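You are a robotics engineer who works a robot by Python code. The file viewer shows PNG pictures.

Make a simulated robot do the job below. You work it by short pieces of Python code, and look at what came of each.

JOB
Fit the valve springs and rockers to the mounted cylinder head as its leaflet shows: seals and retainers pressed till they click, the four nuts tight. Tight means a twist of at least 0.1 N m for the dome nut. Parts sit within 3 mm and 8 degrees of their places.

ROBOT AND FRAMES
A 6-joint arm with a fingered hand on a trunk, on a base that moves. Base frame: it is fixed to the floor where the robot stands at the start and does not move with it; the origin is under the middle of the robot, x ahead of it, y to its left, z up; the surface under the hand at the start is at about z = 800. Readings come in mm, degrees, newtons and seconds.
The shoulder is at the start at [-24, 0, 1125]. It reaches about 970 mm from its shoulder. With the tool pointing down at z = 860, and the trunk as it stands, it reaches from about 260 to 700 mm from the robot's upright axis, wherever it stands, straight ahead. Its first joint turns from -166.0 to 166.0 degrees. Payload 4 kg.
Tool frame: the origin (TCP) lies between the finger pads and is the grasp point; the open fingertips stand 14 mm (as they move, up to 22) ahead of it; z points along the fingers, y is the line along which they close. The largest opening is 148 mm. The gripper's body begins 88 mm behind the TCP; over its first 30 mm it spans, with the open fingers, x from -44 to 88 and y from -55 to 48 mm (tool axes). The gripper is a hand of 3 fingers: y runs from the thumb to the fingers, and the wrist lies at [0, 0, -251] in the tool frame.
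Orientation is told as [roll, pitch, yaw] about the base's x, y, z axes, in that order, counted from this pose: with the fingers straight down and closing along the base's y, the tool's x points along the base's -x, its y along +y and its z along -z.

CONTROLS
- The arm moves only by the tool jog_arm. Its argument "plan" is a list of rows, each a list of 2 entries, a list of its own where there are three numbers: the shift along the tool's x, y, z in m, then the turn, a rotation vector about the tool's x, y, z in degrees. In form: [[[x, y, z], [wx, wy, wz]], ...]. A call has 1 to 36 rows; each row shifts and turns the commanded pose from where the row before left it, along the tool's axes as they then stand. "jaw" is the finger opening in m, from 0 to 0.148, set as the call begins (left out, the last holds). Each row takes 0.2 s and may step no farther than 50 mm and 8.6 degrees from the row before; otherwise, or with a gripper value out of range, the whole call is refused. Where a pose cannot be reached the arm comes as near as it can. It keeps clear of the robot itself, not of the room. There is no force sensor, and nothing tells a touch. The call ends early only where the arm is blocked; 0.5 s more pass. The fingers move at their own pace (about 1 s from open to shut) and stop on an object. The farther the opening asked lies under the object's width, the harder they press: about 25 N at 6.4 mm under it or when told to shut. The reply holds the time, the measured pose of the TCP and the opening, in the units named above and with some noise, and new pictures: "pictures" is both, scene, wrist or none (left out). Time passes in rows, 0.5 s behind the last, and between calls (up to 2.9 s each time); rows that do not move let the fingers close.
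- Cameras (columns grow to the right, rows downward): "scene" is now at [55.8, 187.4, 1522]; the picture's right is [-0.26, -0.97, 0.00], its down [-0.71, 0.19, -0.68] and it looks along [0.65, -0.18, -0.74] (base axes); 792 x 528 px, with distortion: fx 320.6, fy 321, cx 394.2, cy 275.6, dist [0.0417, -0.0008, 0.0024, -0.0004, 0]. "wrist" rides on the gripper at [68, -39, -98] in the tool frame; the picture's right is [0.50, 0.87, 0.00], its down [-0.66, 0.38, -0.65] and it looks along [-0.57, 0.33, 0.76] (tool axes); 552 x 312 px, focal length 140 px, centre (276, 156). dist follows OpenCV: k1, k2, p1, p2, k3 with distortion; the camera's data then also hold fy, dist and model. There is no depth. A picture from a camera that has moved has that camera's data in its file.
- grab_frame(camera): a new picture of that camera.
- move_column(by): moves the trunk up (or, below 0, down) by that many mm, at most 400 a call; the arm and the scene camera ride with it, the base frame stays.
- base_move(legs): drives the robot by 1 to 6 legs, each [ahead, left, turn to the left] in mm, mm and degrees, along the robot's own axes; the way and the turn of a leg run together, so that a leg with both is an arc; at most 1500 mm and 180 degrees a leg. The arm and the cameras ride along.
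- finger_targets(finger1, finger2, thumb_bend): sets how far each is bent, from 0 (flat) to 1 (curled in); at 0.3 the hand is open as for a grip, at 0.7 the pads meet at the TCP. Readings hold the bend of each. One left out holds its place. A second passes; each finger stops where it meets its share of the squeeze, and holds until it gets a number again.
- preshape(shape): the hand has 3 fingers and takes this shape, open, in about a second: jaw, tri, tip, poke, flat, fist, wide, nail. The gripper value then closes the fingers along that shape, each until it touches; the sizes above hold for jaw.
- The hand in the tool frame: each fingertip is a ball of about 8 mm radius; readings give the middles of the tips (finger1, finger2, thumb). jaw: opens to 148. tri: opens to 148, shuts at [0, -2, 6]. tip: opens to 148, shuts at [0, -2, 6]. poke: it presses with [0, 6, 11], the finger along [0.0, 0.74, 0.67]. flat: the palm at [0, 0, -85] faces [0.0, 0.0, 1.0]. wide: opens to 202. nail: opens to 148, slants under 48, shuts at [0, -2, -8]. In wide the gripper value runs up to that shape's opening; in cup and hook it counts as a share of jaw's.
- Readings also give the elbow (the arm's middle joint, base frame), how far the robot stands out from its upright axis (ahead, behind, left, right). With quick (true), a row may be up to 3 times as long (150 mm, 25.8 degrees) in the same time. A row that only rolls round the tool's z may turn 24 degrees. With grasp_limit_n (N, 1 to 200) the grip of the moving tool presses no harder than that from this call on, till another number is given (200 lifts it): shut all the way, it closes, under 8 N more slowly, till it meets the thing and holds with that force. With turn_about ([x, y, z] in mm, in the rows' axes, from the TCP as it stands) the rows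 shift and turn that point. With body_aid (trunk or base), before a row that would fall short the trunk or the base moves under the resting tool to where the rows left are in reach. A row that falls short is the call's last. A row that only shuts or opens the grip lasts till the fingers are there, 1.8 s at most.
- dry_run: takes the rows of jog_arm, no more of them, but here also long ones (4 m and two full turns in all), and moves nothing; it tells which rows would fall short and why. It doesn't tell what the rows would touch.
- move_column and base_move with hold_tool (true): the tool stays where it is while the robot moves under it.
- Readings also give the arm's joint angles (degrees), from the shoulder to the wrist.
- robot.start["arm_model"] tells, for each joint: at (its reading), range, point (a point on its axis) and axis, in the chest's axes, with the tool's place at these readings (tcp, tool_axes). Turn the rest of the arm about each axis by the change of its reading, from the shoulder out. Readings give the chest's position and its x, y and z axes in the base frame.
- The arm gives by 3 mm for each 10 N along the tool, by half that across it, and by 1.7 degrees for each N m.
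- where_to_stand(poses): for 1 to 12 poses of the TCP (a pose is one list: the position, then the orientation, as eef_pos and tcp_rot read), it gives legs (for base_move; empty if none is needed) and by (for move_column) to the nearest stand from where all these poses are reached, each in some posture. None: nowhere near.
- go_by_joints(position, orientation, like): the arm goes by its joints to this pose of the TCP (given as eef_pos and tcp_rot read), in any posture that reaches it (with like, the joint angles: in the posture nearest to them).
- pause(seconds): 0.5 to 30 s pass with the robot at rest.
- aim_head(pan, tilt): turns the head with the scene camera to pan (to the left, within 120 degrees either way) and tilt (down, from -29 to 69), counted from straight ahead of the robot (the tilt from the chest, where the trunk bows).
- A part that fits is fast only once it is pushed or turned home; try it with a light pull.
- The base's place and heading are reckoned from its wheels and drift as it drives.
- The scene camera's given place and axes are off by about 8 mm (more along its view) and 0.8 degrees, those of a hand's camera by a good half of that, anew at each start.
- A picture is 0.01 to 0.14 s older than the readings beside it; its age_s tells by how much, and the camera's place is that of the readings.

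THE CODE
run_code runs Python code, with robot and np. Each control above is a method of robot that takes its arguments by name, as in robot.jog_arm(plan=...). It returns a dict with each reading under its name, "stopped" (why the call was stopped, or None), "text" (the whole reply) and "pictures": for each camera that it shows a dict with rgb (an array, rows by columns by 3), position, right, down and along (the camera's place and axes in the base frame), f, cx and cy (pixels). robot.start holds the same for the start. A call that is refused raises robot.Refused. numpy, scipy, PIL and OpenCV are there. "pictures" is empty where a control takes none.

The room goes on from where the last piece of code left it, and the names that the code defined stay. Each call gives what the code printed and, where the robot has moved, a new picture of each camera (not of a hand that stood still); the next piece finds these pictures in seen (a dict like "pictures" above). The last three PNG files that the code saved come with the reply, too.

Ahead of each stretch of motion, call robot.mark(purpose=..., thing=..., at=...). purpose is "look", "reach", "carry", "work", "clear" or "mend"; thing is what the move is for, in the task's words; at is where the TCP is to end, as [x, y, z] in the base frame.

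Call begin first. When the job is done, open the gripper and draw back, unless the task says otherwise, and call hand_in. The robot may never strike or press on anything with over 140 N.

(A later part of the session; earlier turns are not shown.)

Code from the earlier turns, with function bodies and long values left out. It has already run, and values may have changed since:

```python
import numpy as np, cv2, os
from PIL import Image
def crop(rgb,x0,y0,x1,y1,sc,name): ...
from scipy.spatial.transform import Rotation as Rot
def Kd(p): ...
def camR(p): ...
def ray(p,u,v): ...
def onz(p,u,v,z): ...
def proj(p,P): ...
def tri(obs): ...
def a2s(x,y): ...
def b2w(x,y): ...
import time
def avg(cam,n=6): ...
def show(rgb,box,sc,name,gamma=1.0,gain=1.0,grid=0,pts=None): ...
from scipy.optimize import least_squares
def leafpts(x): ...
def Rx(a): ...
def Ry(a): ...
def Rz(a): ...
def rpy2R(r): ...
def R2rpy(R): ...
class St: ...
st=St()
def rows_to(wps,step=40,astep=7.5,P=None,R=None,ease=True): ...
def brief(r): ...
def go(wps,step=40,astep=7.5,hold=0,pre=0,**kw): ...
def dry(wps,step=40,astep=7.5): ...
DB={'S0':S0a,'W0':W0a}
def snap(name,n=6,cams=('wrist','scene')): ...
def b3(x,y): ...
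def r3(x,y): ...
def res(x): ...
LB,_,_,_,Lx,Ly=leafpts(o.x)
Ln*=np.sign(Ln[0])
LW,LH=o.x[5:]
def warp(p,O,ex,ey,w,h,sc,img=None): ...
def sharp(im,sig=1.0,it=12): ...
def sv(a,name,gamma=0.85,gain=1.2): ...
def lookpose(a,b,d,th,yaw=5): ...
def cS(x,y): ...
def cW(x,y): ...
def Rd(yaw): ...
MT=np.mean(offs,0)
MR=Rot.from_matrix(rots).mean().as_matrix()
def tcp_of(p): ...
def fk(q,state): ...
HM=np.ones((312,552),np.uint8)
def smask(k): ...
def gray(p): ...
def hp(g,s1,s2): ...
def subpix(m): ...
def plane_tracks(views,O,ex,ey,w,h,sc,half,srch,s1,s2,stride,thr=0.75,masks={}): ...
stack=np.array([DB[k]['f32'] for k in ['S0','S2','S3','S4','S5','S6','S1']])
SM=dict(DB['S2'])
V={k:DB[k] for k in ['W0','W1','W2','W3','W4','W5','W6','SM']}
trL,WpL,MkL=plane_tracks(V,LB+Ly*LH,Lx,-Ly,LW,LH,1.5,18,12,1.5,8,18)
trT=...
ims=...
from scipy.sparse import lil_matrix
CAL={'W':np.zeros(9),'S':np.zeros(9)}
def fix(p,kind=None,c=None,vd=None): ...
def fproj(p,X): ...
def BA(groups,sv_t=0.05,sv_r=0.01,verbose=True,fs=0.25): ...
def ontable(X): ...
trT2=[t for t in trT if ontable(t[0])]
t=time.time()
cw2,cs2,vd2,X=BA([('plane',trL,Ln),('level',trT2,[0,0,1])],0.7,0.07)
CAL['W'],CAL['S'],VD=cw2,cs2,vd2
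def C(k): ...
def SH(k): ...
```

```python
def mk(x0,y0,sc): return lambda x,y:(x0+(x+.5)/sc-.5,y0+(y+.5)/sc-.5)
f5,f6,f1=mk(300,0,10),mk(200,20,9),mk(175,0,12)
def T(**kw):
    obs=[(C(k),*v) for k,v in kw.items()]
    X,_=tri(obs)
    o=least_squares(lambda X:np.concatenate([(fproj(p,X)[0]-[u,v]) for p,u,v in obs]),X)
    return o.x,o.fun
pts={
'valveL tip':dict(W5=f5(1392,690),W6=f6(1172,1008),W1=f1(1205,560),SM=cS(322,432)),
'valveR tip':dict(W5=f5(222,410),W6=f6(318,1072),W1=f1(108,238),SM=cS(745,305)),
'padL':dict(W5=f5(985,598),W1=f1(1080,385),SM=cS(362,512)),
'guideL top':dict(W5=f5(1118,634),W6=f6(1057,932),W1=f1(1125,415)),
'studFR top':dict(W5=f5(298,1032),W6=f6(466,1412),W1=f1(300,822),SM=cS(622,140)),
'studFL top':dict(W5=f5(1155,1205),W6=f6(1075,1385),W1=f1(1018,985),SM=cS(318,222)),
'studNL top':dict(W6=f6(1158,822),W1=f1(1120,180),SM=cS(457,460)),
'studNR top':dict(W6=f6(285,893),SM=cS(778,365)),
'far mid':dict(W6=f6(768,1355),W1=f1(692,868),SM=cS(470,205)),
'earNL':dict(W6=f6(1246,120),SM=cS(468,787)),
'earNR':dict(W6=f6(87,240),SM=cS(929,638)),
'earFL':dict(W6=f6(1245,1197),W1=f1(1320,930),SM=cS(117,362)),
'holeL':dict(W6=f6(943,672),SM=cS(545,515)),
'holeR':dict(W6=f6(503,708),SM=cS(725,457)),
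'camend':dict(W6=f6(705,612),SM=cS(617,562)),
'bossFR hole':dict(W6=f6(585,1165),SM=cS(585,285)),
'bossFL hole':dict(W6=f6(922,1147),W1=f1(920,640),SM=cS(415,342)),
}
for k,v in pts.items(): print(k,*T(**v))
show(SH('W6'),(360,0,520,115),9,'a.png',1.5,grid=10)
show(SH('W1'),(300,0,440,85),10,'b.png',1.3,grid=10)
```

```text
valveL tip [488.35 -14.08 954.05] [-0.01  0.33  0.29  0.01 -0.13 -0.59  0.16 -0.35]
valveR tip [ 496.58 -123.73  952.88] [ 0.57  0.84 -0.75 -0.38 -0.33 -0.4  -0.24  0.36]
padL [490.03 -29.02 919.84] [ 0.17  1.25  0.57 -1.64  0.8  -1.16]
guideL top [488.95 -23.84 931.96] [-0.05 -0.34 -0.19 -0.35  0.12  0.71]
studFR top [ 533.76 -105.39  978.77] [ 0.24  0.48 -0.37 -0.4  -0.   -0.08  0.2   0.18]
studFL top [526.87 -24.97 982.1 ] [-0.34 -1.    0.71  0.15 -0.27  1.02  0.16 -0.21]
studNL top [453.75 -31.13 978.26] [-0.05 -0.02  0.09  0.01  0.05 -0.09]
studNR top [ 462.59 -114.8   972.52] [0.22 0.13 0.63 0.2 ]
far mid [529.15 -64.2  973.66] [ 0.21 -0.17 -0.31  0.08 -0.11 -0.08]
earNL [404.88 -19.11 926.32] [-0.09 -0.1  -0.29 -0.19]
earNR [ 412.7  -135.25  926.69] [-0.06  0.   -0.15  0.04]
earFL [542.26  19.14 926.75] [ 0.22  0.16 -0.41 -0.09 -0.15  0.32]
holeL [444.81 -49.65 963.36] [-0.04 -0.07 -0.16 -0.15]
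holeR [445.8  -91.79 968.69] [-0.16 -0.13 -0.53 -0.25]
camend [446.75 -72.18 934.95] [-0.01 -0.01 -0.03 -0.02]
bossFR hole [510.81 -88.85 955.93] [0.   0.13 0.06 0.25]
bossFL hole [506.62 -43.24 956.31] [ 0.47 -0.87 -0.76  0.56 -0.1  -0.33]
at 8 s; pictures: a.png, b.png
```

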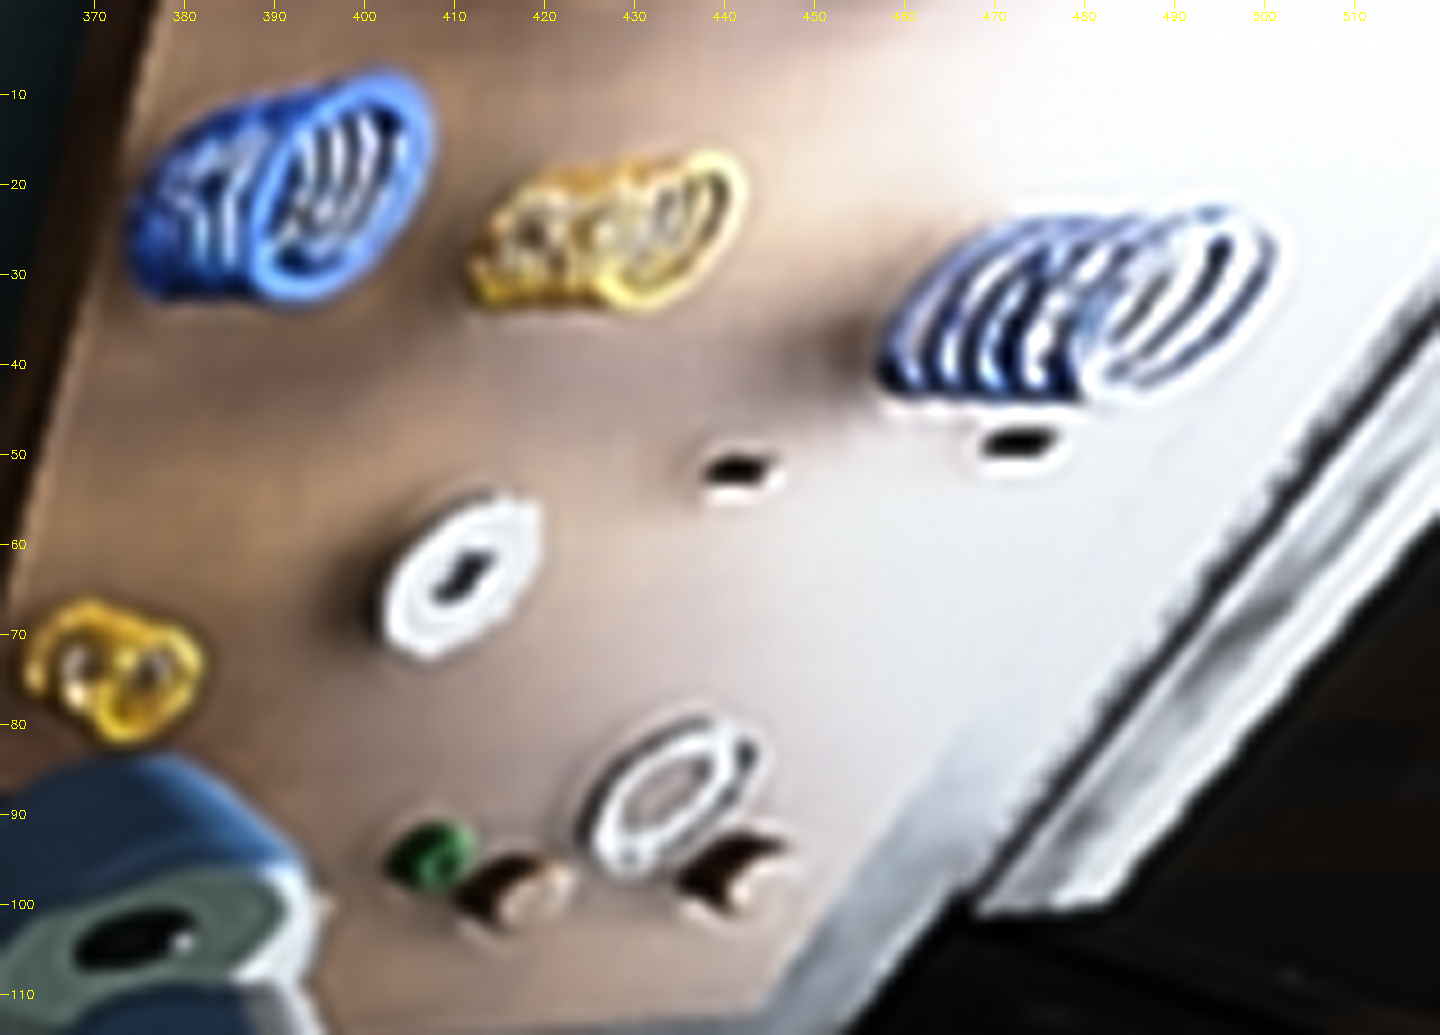

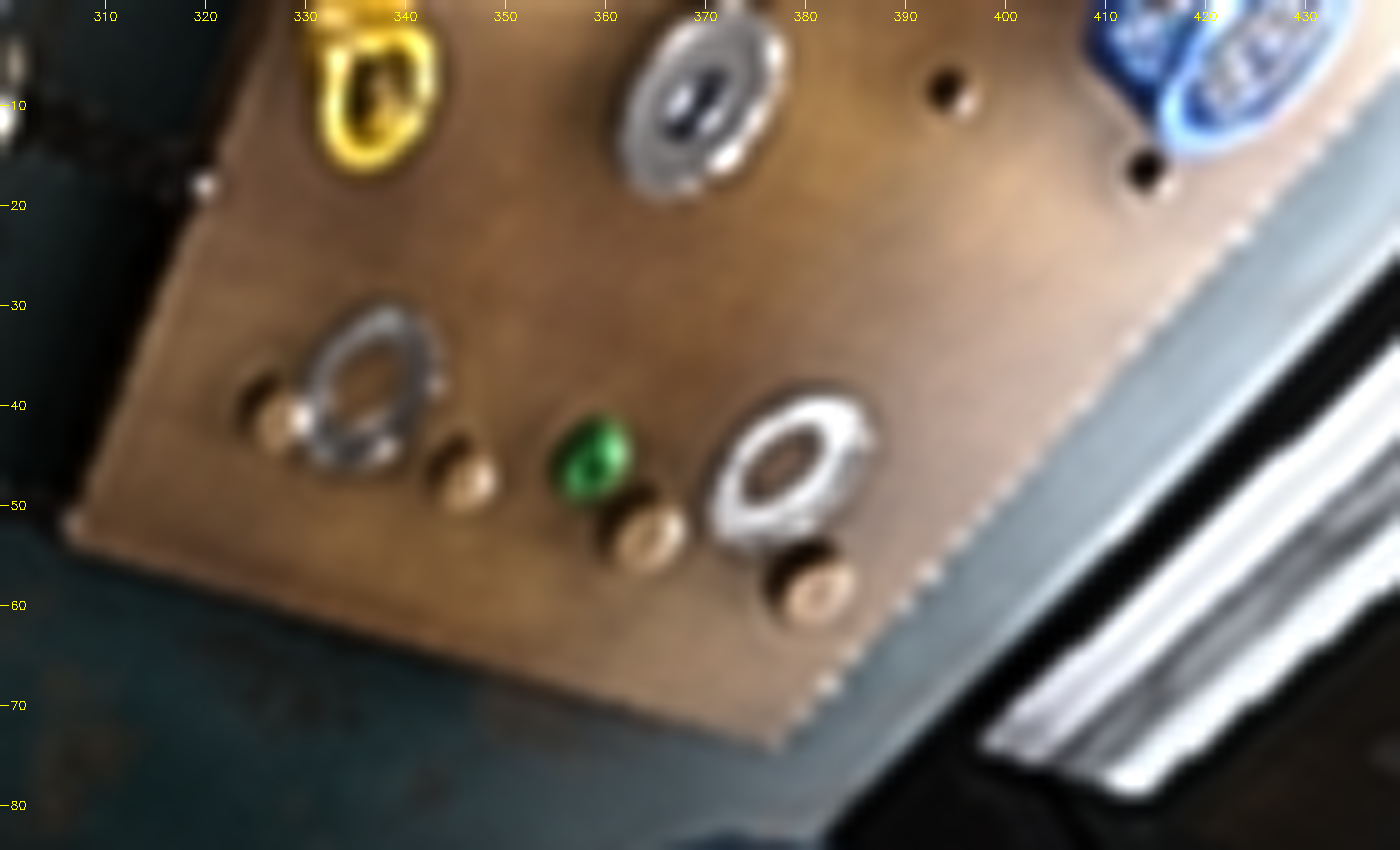

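```python
g6,g1,gS=mk(360,0,9),mk(300,0,10),mk(310,310,8)
h5=mk(60,0,4)
pts={
'seatA':dict(W6=g6(670,797),W1=g1(787,472),SM=gS(247,343),W5=h5(1660,343)),
'seatB':dict(W1=g1(368,388),SM=gS(524,228),W5=f5(1272,812)),
'seal1 top':dict(W6=g6(445,858),W1=g1(598,462),SM=gS(371,275),W5=f5(1545,865)),
'ret1 top':dict(W6=g6(463,576),W1=g1(700,103),SM=gS(489,383),W5=h5(1660,195)),
'peg1 top':dict(W6=g6(757,876),W1=g1(817,588),SM=gS(163,312)),
'peg2 top':dict(W6=g6(535,888),W1=g1(648,535),SM=gS(301,269)),
'peg3 top':dict(W1=g1(468,480),SM=gS(437,225)),
'peg4 top':dict(W1=g1(280,418),SM=gS(565,188)),
'in1 top':dict(W6=g6(143,683),W1=g1(378,97),SM=gS(666,268)),
'in2 top':dict(W6=g6(672,230),SM=gS(556,477)),
'out1 top':dict(W6=g6(342,187),SM=gS(731,437)),
'out2 top':dict(W6=g6(1180,305),SM=gS(283,512),W1=g1(1255,58)),
'tray fl':dict(W1=g1(778,742),SM=gS(55,263)),
'tray fr':dict(W1=g1(72,530),SM=gS(620,90)),
}
PT={}
for k,v in pts.items(): PT[k],e=T(**v); print(k,PT[k],e)
for k,uv,z in [('ret2',gS(457,662),822),('seal2',gS(248,792),824),('sq1',gS(354,712),819),('sq2',gS(652,603),819),('pin1',gS(222,515),820),('pin2',gS(367,470),820)]: print(k,onz(C('SM'),*uv,z))
```

```text
seatA [481.01 205.71 825.11] [-0.11  0.18  0.26 -0.38 -0.07 -0.24  0.01  0.14]
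seatB [496.31 113.94 825.29] [ 0.15 -0.03  0.1  -0.06 -0.05  0.05]
seal1 top [490.85 164.76 829.43] [ 0.01  0.29  0.1  -0.18 -0.12 -0.13 -0.05 -0.19]
ret1 top [442.81 137.43 831.15] [-0.05  0.33  0.17 -0.27  0.04  0.02  0.05  0.09]
peg1 top [494.75 228.53 830.44] [-0.03  0.22  0.15 -0.11  0.05  0.06]
peg2 top [497.06 184.91 831.31] [-0.16  0.69  0.53 -0.39  0.13  0.1 ]
peg3 top [501.48 141.11 831.1 ] [-0.01 -0.05 -0.04 -0.05]
peg4 top [504.97  98.58 828.96] [-0.01 -0.06 -0.06 -0.07]
in1 top [455.31  78.35 848.99] [ 0.1   0.58  0.08 -0.4   0.01  0.11]
in2 top [398.91 126.87 848.74] [-0. -0. -0. -0.]
out1 top [394.24  75.54 852.92] [0.08 0.12 0.2  0.18]
out2 top [408.83 203.35 852.08] [-0.05  1.01  0.05 -0.18  0.68 -0.71]
tray fl [527.39 259.5  821.72] [0.   0.06 0.03 0.06]
tray fr [538.79  70.63 824.4 ] [0.04 0.22 0.2  0.25]
ret2 [366.18 164.75 822.  ]
seal2 [346.3 226.8 824. ]
sq1 [361.73 195.29 819.  ]
sq2 [368.75 107.06 819.  ]
pin1 [429.36 221.81 820.  ]
pin2 [431.38 178.1  820.  ]
at 8 s; pictures: none, as the robot has not moved
```

```python
def curpose():
    p=robot.grab_frame(camera='wrist')['pictures']['wrist']; return tcp_of(p)
def rebase():
    P,R=curpose(); print('  rebase: cam-cmd',P-st.P,np.degrees(Rot.from_matrix(R@st.R.T).as_rotvec())); st.P,st.R=P,R
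rebase()
tgt=np.array([481,205.7,900.]); Rt=Rd(-27)
wps=[(st.P+[0,8,22],None,25),(np.array([482,-30,1020.]),Rd(-29)),(np.array([481,110,1015.]),Rd(-28)),(np.array([481,185,970.]),Rt),(tgt,Rt)]
rows,_=rows_to(wps); d=robot.dry_run(plan=rows); print(d['text'])
if 'every row' in d['text']:
    robot.mark(purpose='reach',thing='spring seat',at=[481,205.7,828])
    go(wps,hold=1); rebase(); snap(7,8)
    r=robot.preshape(shape='nail'); st.last=r; print(r['text']); rebase()
```

```text
rebase: cam-cmd [3.22 4.2  0.27] [-0.08  0.11  0.06]
every row is in reach
fingertips at the last pose, as now bent (base frame): [[434.0, 271.0, 893.0], [561.0, 206.0, 893.0], [442.0, 129.0, 893.0]]
t 11.3 pos [480.6, 201.5, 899.3] rot [-0.2, -0.2, -27.2] w 147.8 stop None | err [-0.4 -4.2 -0.7] aerr [-0.27 -0.09 -0.2 ] | q [-22.3, 35.3, 0.0, 94.6, -4.6, 43.2, -37.3]
  rebase: cam-cmd [-1.3  -2.35  0.49] [-0.25 -0.13 -0.19]
time_s: 12.2
eef_pos: [480.9, 201.6, 899.2]
tcp_rot: [-0.2, -0.2, -27.2]
grip_width: 147.8
shape: nail
bend: [0.3, 0.3, 0.3]
fingertips: [[71.6, 41.4, 6.2], [-71.1, 40.4, 6.7], [0.5, -82.1, 6.5]]
joint angles: [-22.3, 35.3, 0.0, 94.6, -4.5, 43.1, -37.4]
elbow: [241.8, 94.0, 1376.4]
trunk travel left (down, up): [-275.0, 42.0]
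robot x, y, heading: [-0.5, 4.7, 0.1]
stands out: [572.0, 278.0, 352.0, 260.0]
chest position: [-54.4, -0.5, 1129.7]
chest axes: [[0.9912, 0.0, -0.1322], [0.0, 1.0, 0.0], [0.1322, 0.0, 0.9912]]
head pan, tilt: [-15.1, 47.3]
  rebase: cam-cmd [ 0.31  0.13 -0.19] [ 0.01 -0.    0.  ]
at 12 s; pictures: scene, wrist
```

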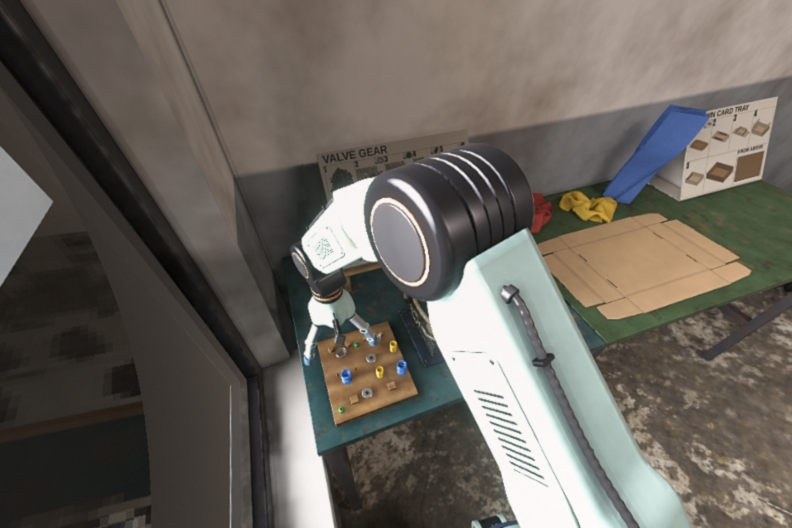

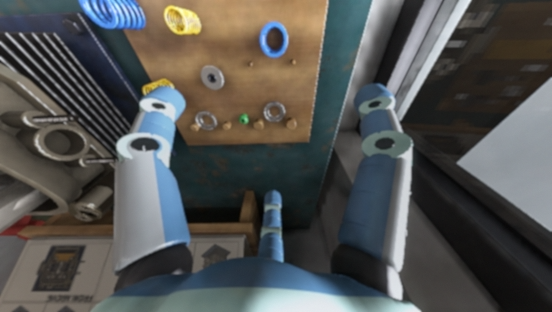

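```python
def topview(k,cx,cy,z,w,h,sc,img=None,grid=10):
    """ortho view on plane z: +x up, +y left"""
    O=np.array([cx+h/2,cy+w/2,z]); a=warp(C(k),O,np.array([0,-1.,0]),np.array([-1.,0,0]),w,h,sc,SH(k) if img is None else img)
    a=np.ascontiguousarray((np.clip(a/255,0,1)**0.8*255).astype(np.uint8))
    for y in range(int(np.ceil((cy-w/2)/grid))*grid,int(cy+w/2),grid):
        X=int((O[1]-y)*sc); cv2.line(a,(X,0),(X,8),(255,255,0),1); cv2.putText(a,str(y),(X-12,20),0,0.4,(255,255,0),1)
    for x in range(int(np.ceil((cx-h/2)/grid))*grid,int(cx+h/2),grid):
        Y=int((O[0]-x)*sc); cv2.line(a,(0,Y),(8,Y),(255,255,0),1); cv2.putText(a,str(x),(10,Y+4),0,0.4,(255,255,0),1)
    return a
Image.fromarray(topview('W7',450,160,825,220,160,7)).save('a.png')
show(SH('W7'),(0,0,200,240),5,'b.png',0.8,grid=20)
```

```text
at 12 s; pictures: a.png, b.png
```

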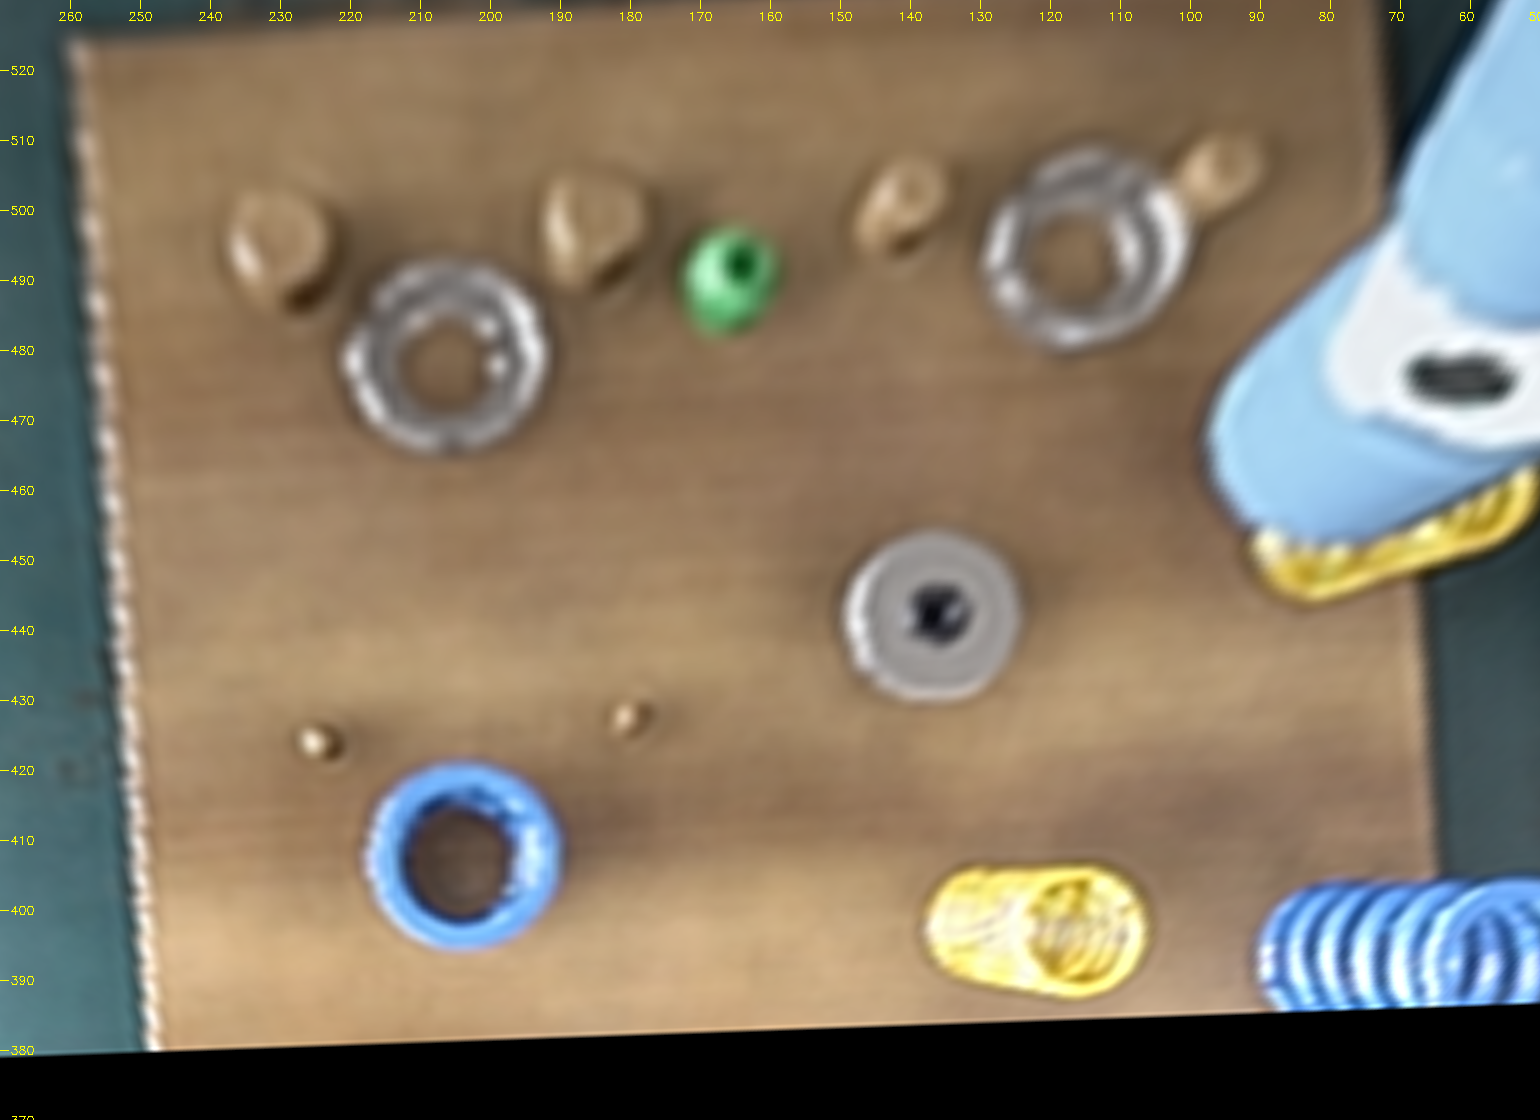

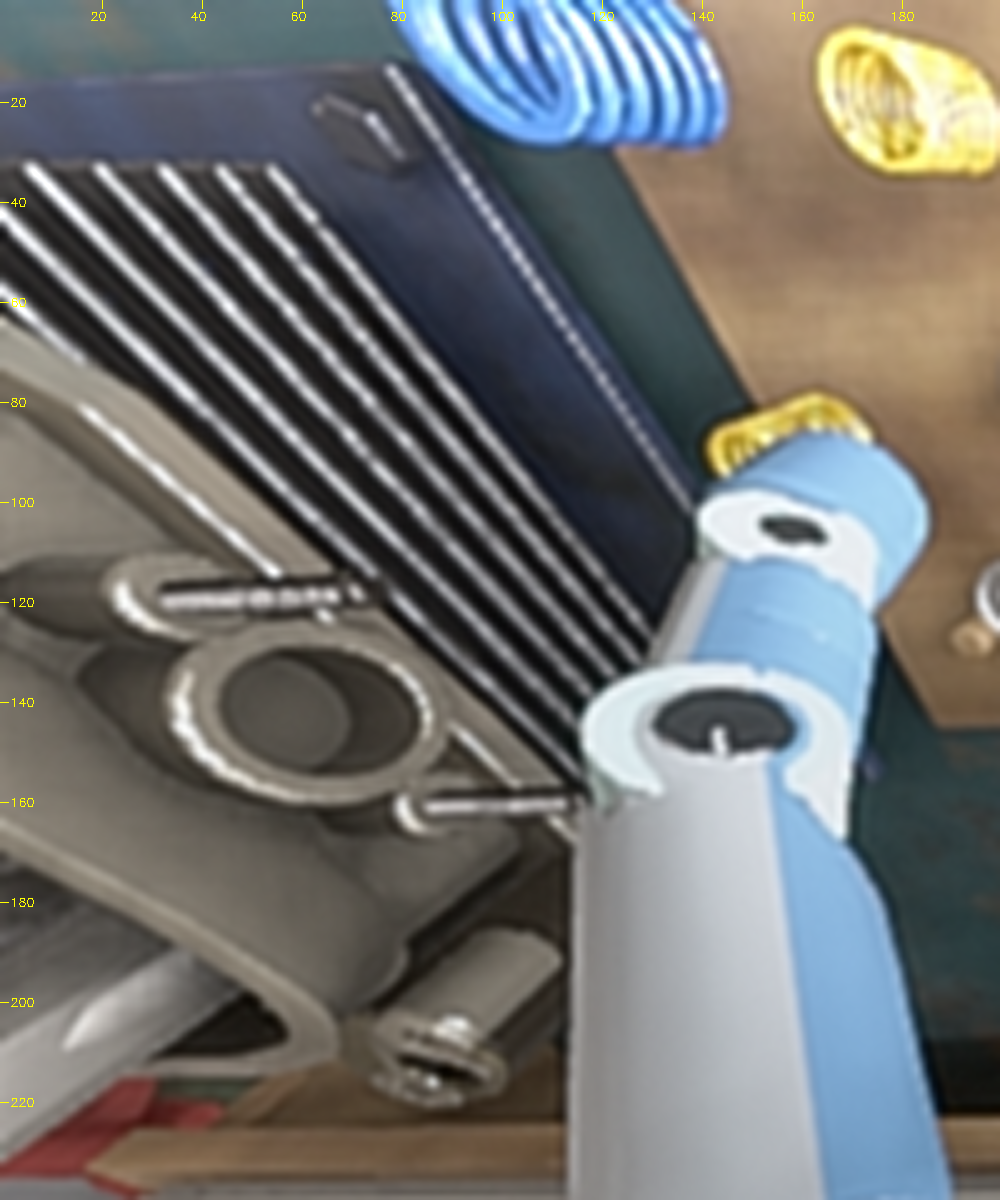

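```python
r=go([([479.3,206.2,852],Rt)],step=14,hold=2,jaw=0.038); print(r['fingertips'],r['bend']); rebase(); snap(8,8)
show(SH('W8'),(176,60,376,240),7,'a.png',0.8,grid=10)
```

```text
t 13.8 pos [477.6, 206.5, 849.5] rot [0.2, 0.0, -26.8] w 59.9 stop None | err [-1.7  0.3 -2.5] aerr [ 0.18 -0.09  0.2 ] | q [-22.2, 40.2, 0.0, 95.1, -4.4, 37.4, -37.7]
[[26.5, 15.1, -6.7], [-26.6, 16.3, -7.0], [0.7, -44.1, 4.2]] [0.61, 0.61, 0.49]
  rebase: cam-cmd [-1.51 -0.93 -0.88] [ 0.29 -0.14  0.33]
at 14 s; pictures: scene, wrist, a.png
```

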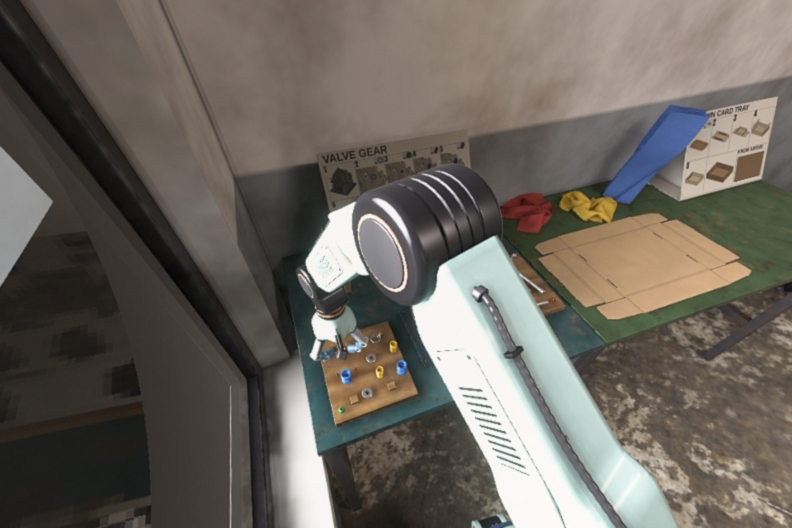

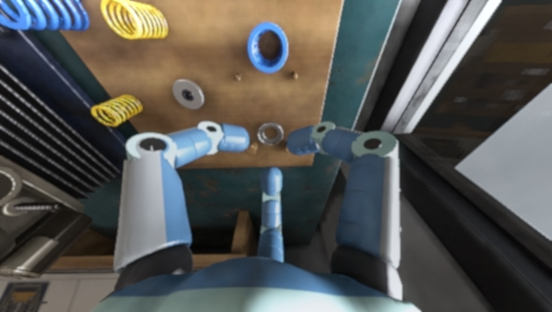

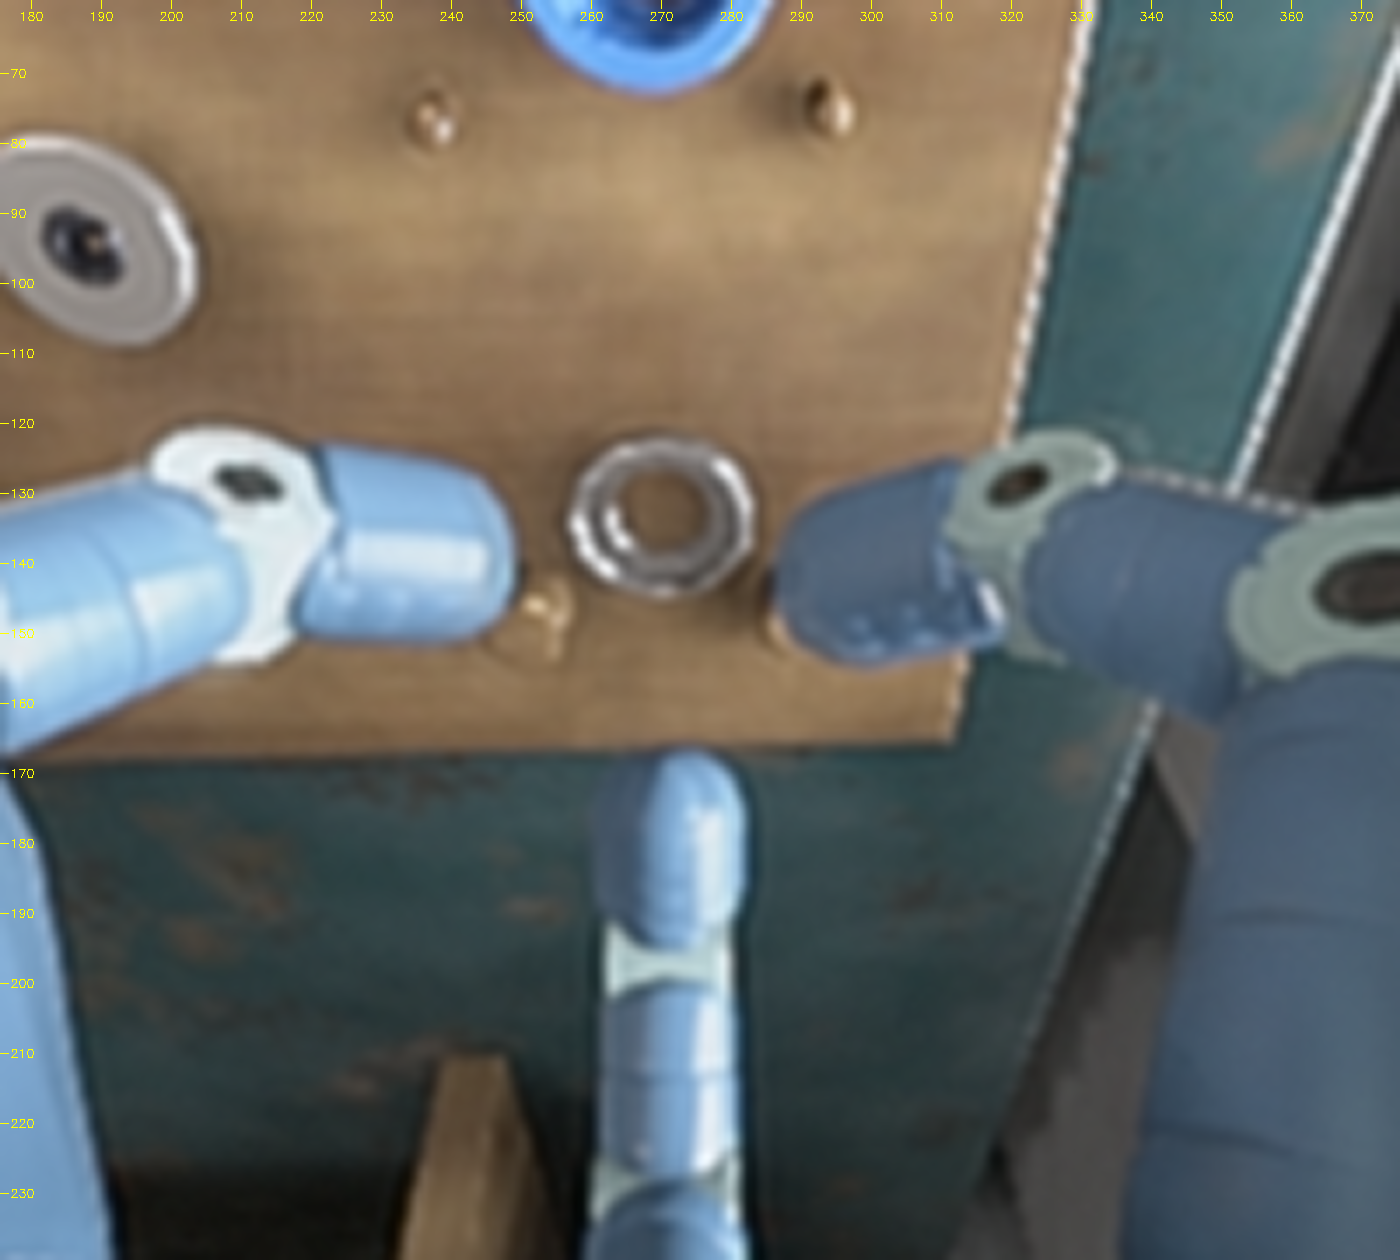

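```python
def blob(p,u,v,rad=7,dark=True):
    g=gray(p); g=cv2.resize(g,None,fx=4,fy=4,interpolation=cv2.INTER_CUBIC)
    U,Vv=int((u+.5)*4),int((v+.5)*4); R=int(rad*4); x0,y0=max(U-2*R,0),max(Vv-R,0); w=g[y0:Vv+R,x0:U+2*R]
    c=g[Vv-3:Vv+4,U-3:U+4].mean(); best=None
    thr=c+0.45*(np.percentile(w,75 if dark else 25)-c); m=((w<thr) if dark else (w>thr)).astype(np.uint8)
    n,lab=cv2.connectedComponents(m); m=(lab==lab[Vv-y0,U-x0]).astype(np.uint8)
    cs_,_=cv2.findContours(m,cv2.RETR_EXTERNAL,cv2.CHAIN_APPROX_NONE); (a,b),(w1,w2),an=cv2.fitEllipse(cv2.convexHull(cs_[0]))
    return ((a+x0+.5)/4-.5,(b+y0+.5)/4-.5),(w1/4,w2/4,an)
J={}
for k,lst in {'W4':[(158,105.5,5),(375,104,5),(141,142,9),(385,143,9)],'W7':[(158,105.5,5),(375,104,5),(141,142,9),(385,143,9)],'W8':[(211,128.5,4),(321,128.5,4),(148,142,9),(372,143,9)]}.items():
    J[k]=[blob(DB[k],*a) for a in lst]; print(k,[np.round(np.r_[a,b],1).tolist() for a,b in J[k]])
show(SH('W8'),(110,110,410,290),5,'a.png',0.8,grid=10,pts=[a for a,b in J['W8']])
show(SH('W7'),(110,75,420,290),5,'b.png',0.8,grid=10,pts=[a for a,b in J['W7']])
print(st.last['time_s'])
```

```text
W4 [[158.2, 105.5, 5.3, 13.2, 102.6], [374.4, 103.6, 5.7, 13.0, 71.7], [144.9, 144.2, 13.8, 30.5, 92.5], [384.4, 142.9, 10.8, 19.6, 83.9]]
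W7 [[158.1, 105.6, 5.2, 12.9, 101.8], [374.1, 103.8, 5.5, 12.2, 72.1], [144.7, 144.2, 13.6, 29.7, 93.1], [384.3, 143.2, 11.5, 19.5, 81.5]]
W8 [[211.1, 128.6, 4.8, 9.1, 103.6], [321.1, 128.7, 4.6, 8.9, 64.9], [152.5, 144.3, 13.0, 28.1, 94.0], [372.4, 143.4, 10.5, 17.6, 80.2]]
13.8
at 14 s; pictures: a.png, b.png
```

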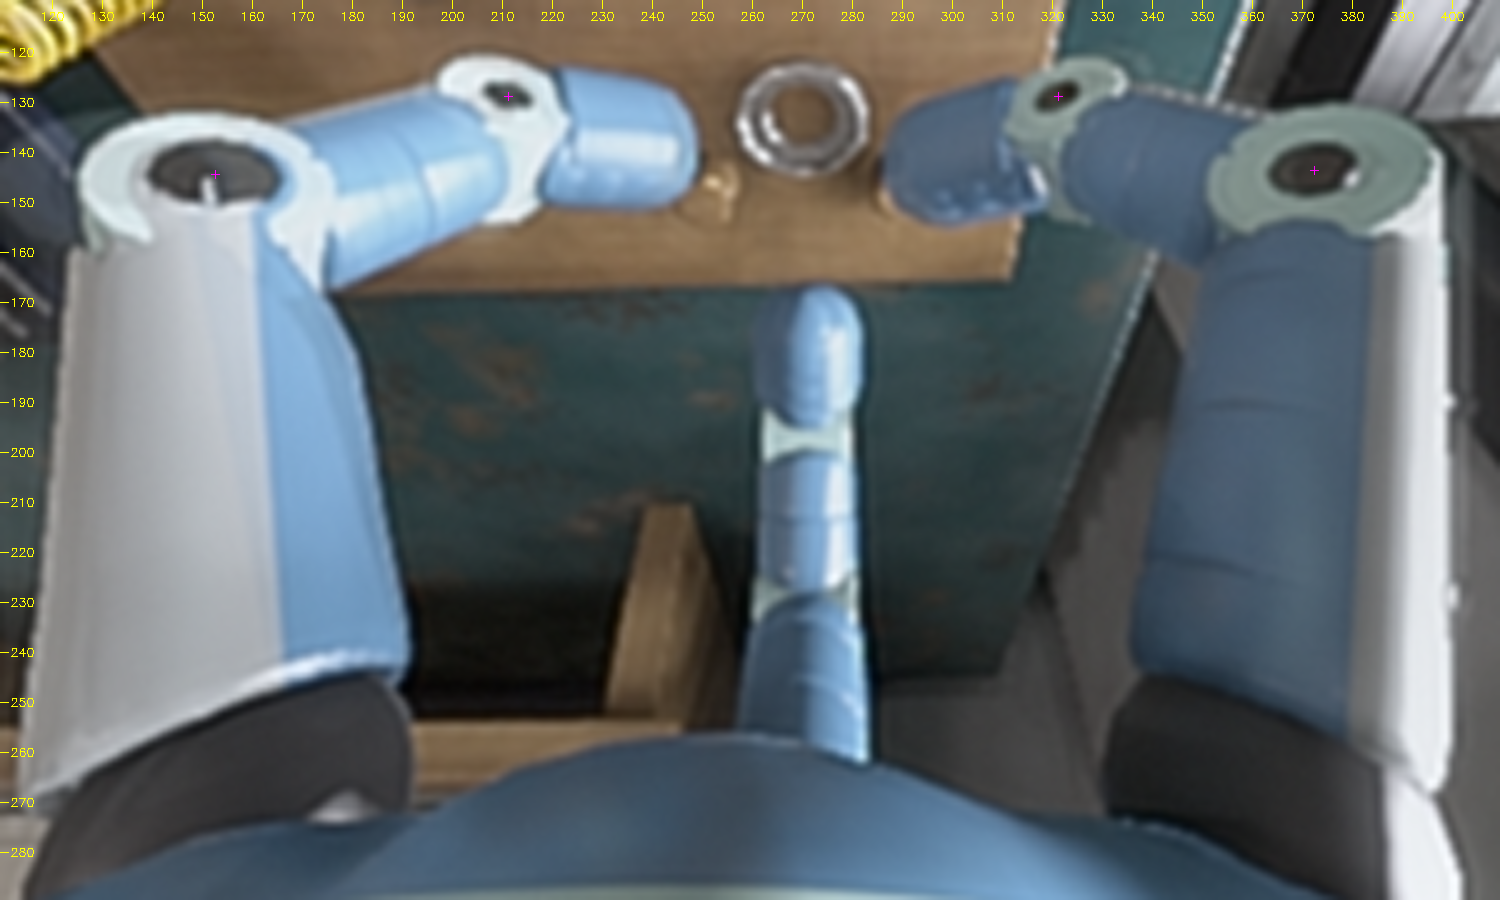

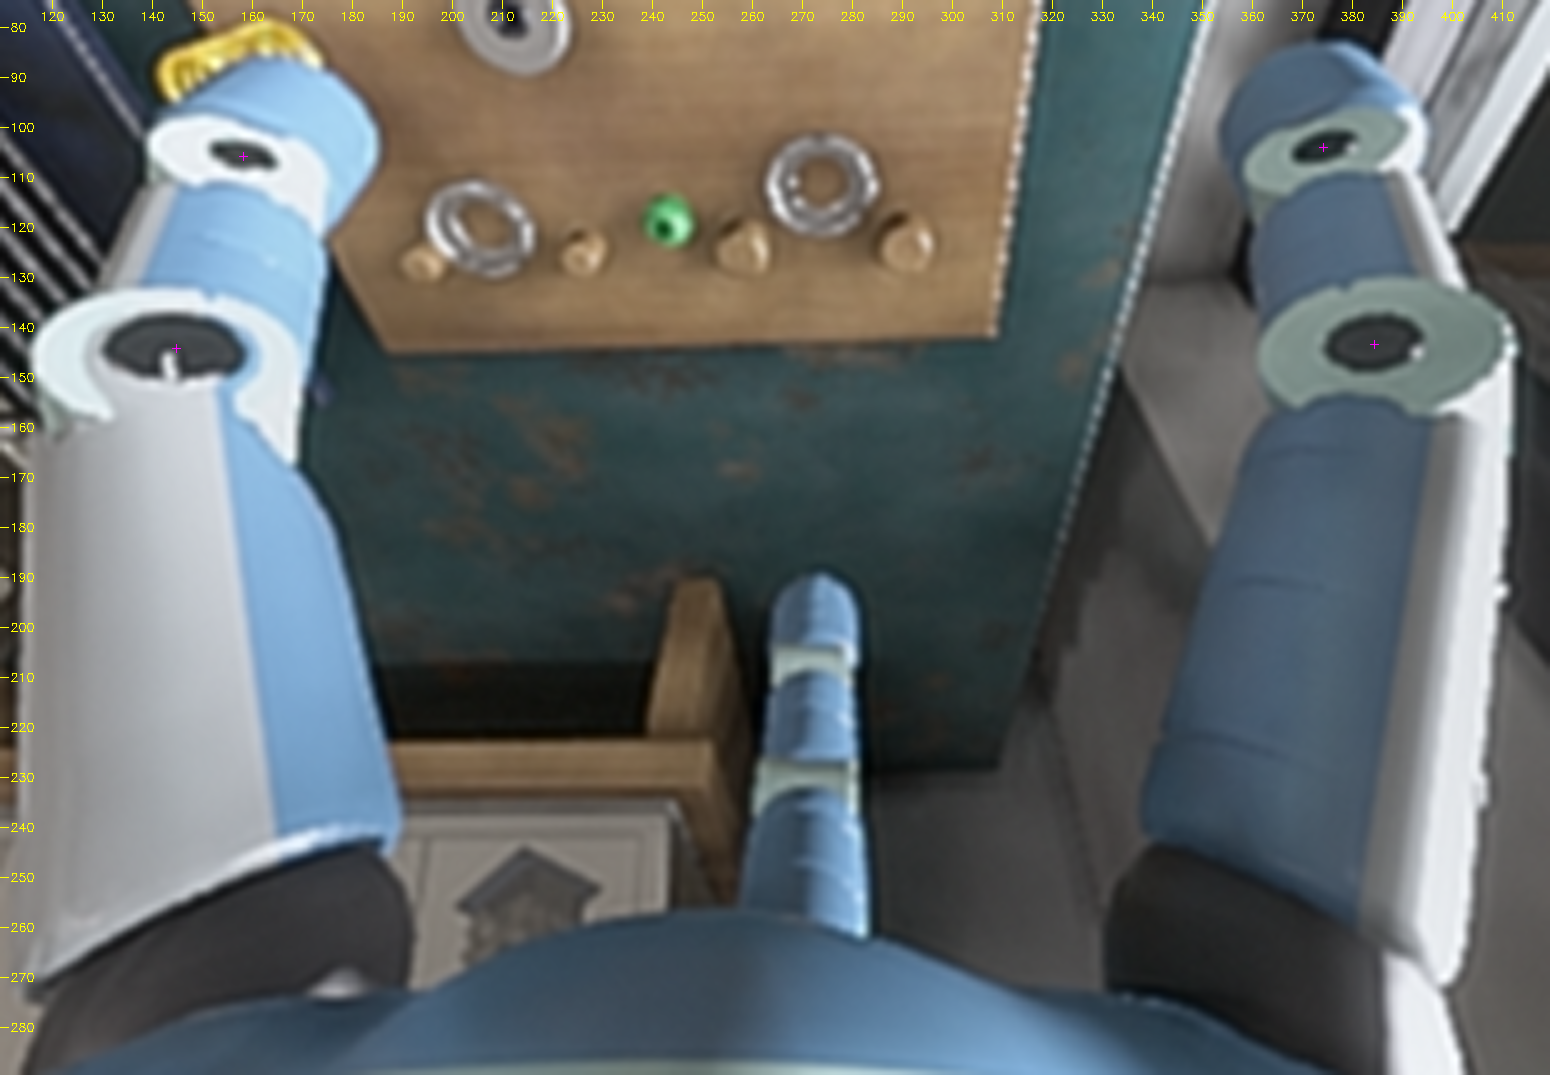

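```python
def toolcam(c=None):
    p=dict(position=MT.copy(),right=MR[:,0],down=MR[:,1],along=MR[:,2],f=140.1,cx=276.,cy=156.); return fix(p,'W',c)
def circ(c,n,r,N=48):
    n=np.array(n,float); n/=np.linalg.norm(n); a=np.cross(n,[0.3,0.5,0.81]); a/=np.linalg.norm(a); b=np.cross(n,a); t=np.linspace(0,2*np.pi,N+1)
    return np.array(c)+r*(np.cos(t)[:,None]*a+np.sin(t)[:,None]*b)
def ball(p,c,r): return circ(c,np.array(c)-p['position'],r)
def ov(k,box,sc,curves,name=None,gamma=0.8,cam=None,img=None,gain=1.0,grid=10):
    x0,y0,x1,y1=[int(v) for v in box]; im=SH(k) if img is None else img; x0=max(x0,0); y0=max(y0,0); x1=min(x1,im.shape[1]); y1=min(y1,im.shape[0])
    a=cv2.resize(np.clip(im[y0:y1,x0:x1]/255*gain,0,1).astype(np.float32)**gamma,None,fx=sc,fy=sc,interpolation=cv2.INTER_CUBIC)
    a=np.ascontiguousarray((np.clip(a,0,1)*255).astype(np.uint8)); p=cam or C(k)
    for x in range((x0//grid+1)*grid,x1,grid):
        X=int((x-x0+.5)*sc); cv2.line(a,(X,0),(X,8),(255,255,0),1); cv2.putText(a,str(x),(X-12,20),0,0.4,(255,255,0),1)
    for y in range((y0//grid+1)*grid,y1,grid):
        Y=int((y-y0+.5)*sc); cv2.line(a,(0,Y),(8,Y),(255,255,0),1); cv2.putText(a,str(y),(10,Y+4),0,0.4,(255,255,0),1)
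    for cu in curves:
        col=(255,0,255)
        if isinstance(cu,tuple): cu,col=cu
        cu=np.atleast_2d(np.array(cu,float))
        if ((cu-p['position'])@p['along']).min()<5: continue
        q=((fproj(p,cu)-[x0,y0]+.5)*sc-.5)
        if len(q)==1: cv2.drawMarker(a,tuple(int(v) for v in np.round(q[0])),col,cv2.MARKER_CROSS,11,1)
        else: cv2.polylines(a,[np.round(q*16).astype(np.int32)],False,col,1,cv2.LINE_AA,4)
    if name: Image.fromarray(a).save(name)
    return a
FD=np.array([[np.cos(np.radians(a)),np.sin(np.radians(a)),0] for a in (30,150,-90)])
tc=toolcam()
ov('W8',(200,110,340,215),10,[ball(tc,d*30.7+[0,0,-6.85],8) for d in FD]+[[[0,0,-20],[0,0,30]]],'a.png',cam=tc)
ov('W7',(120,70,420,230),5,[ball(tc,d,8) for d in [[71.6,41.4,6.2],[-71.1,40.4,6.7],[0.5,-82.1,6.5]]],'b.png',cam=tc)
print(toolcam()['position'])
```

```text
[ 69.34 -33.05 -97.9 ]
at 14 s; pictures: a.png, b.png
```

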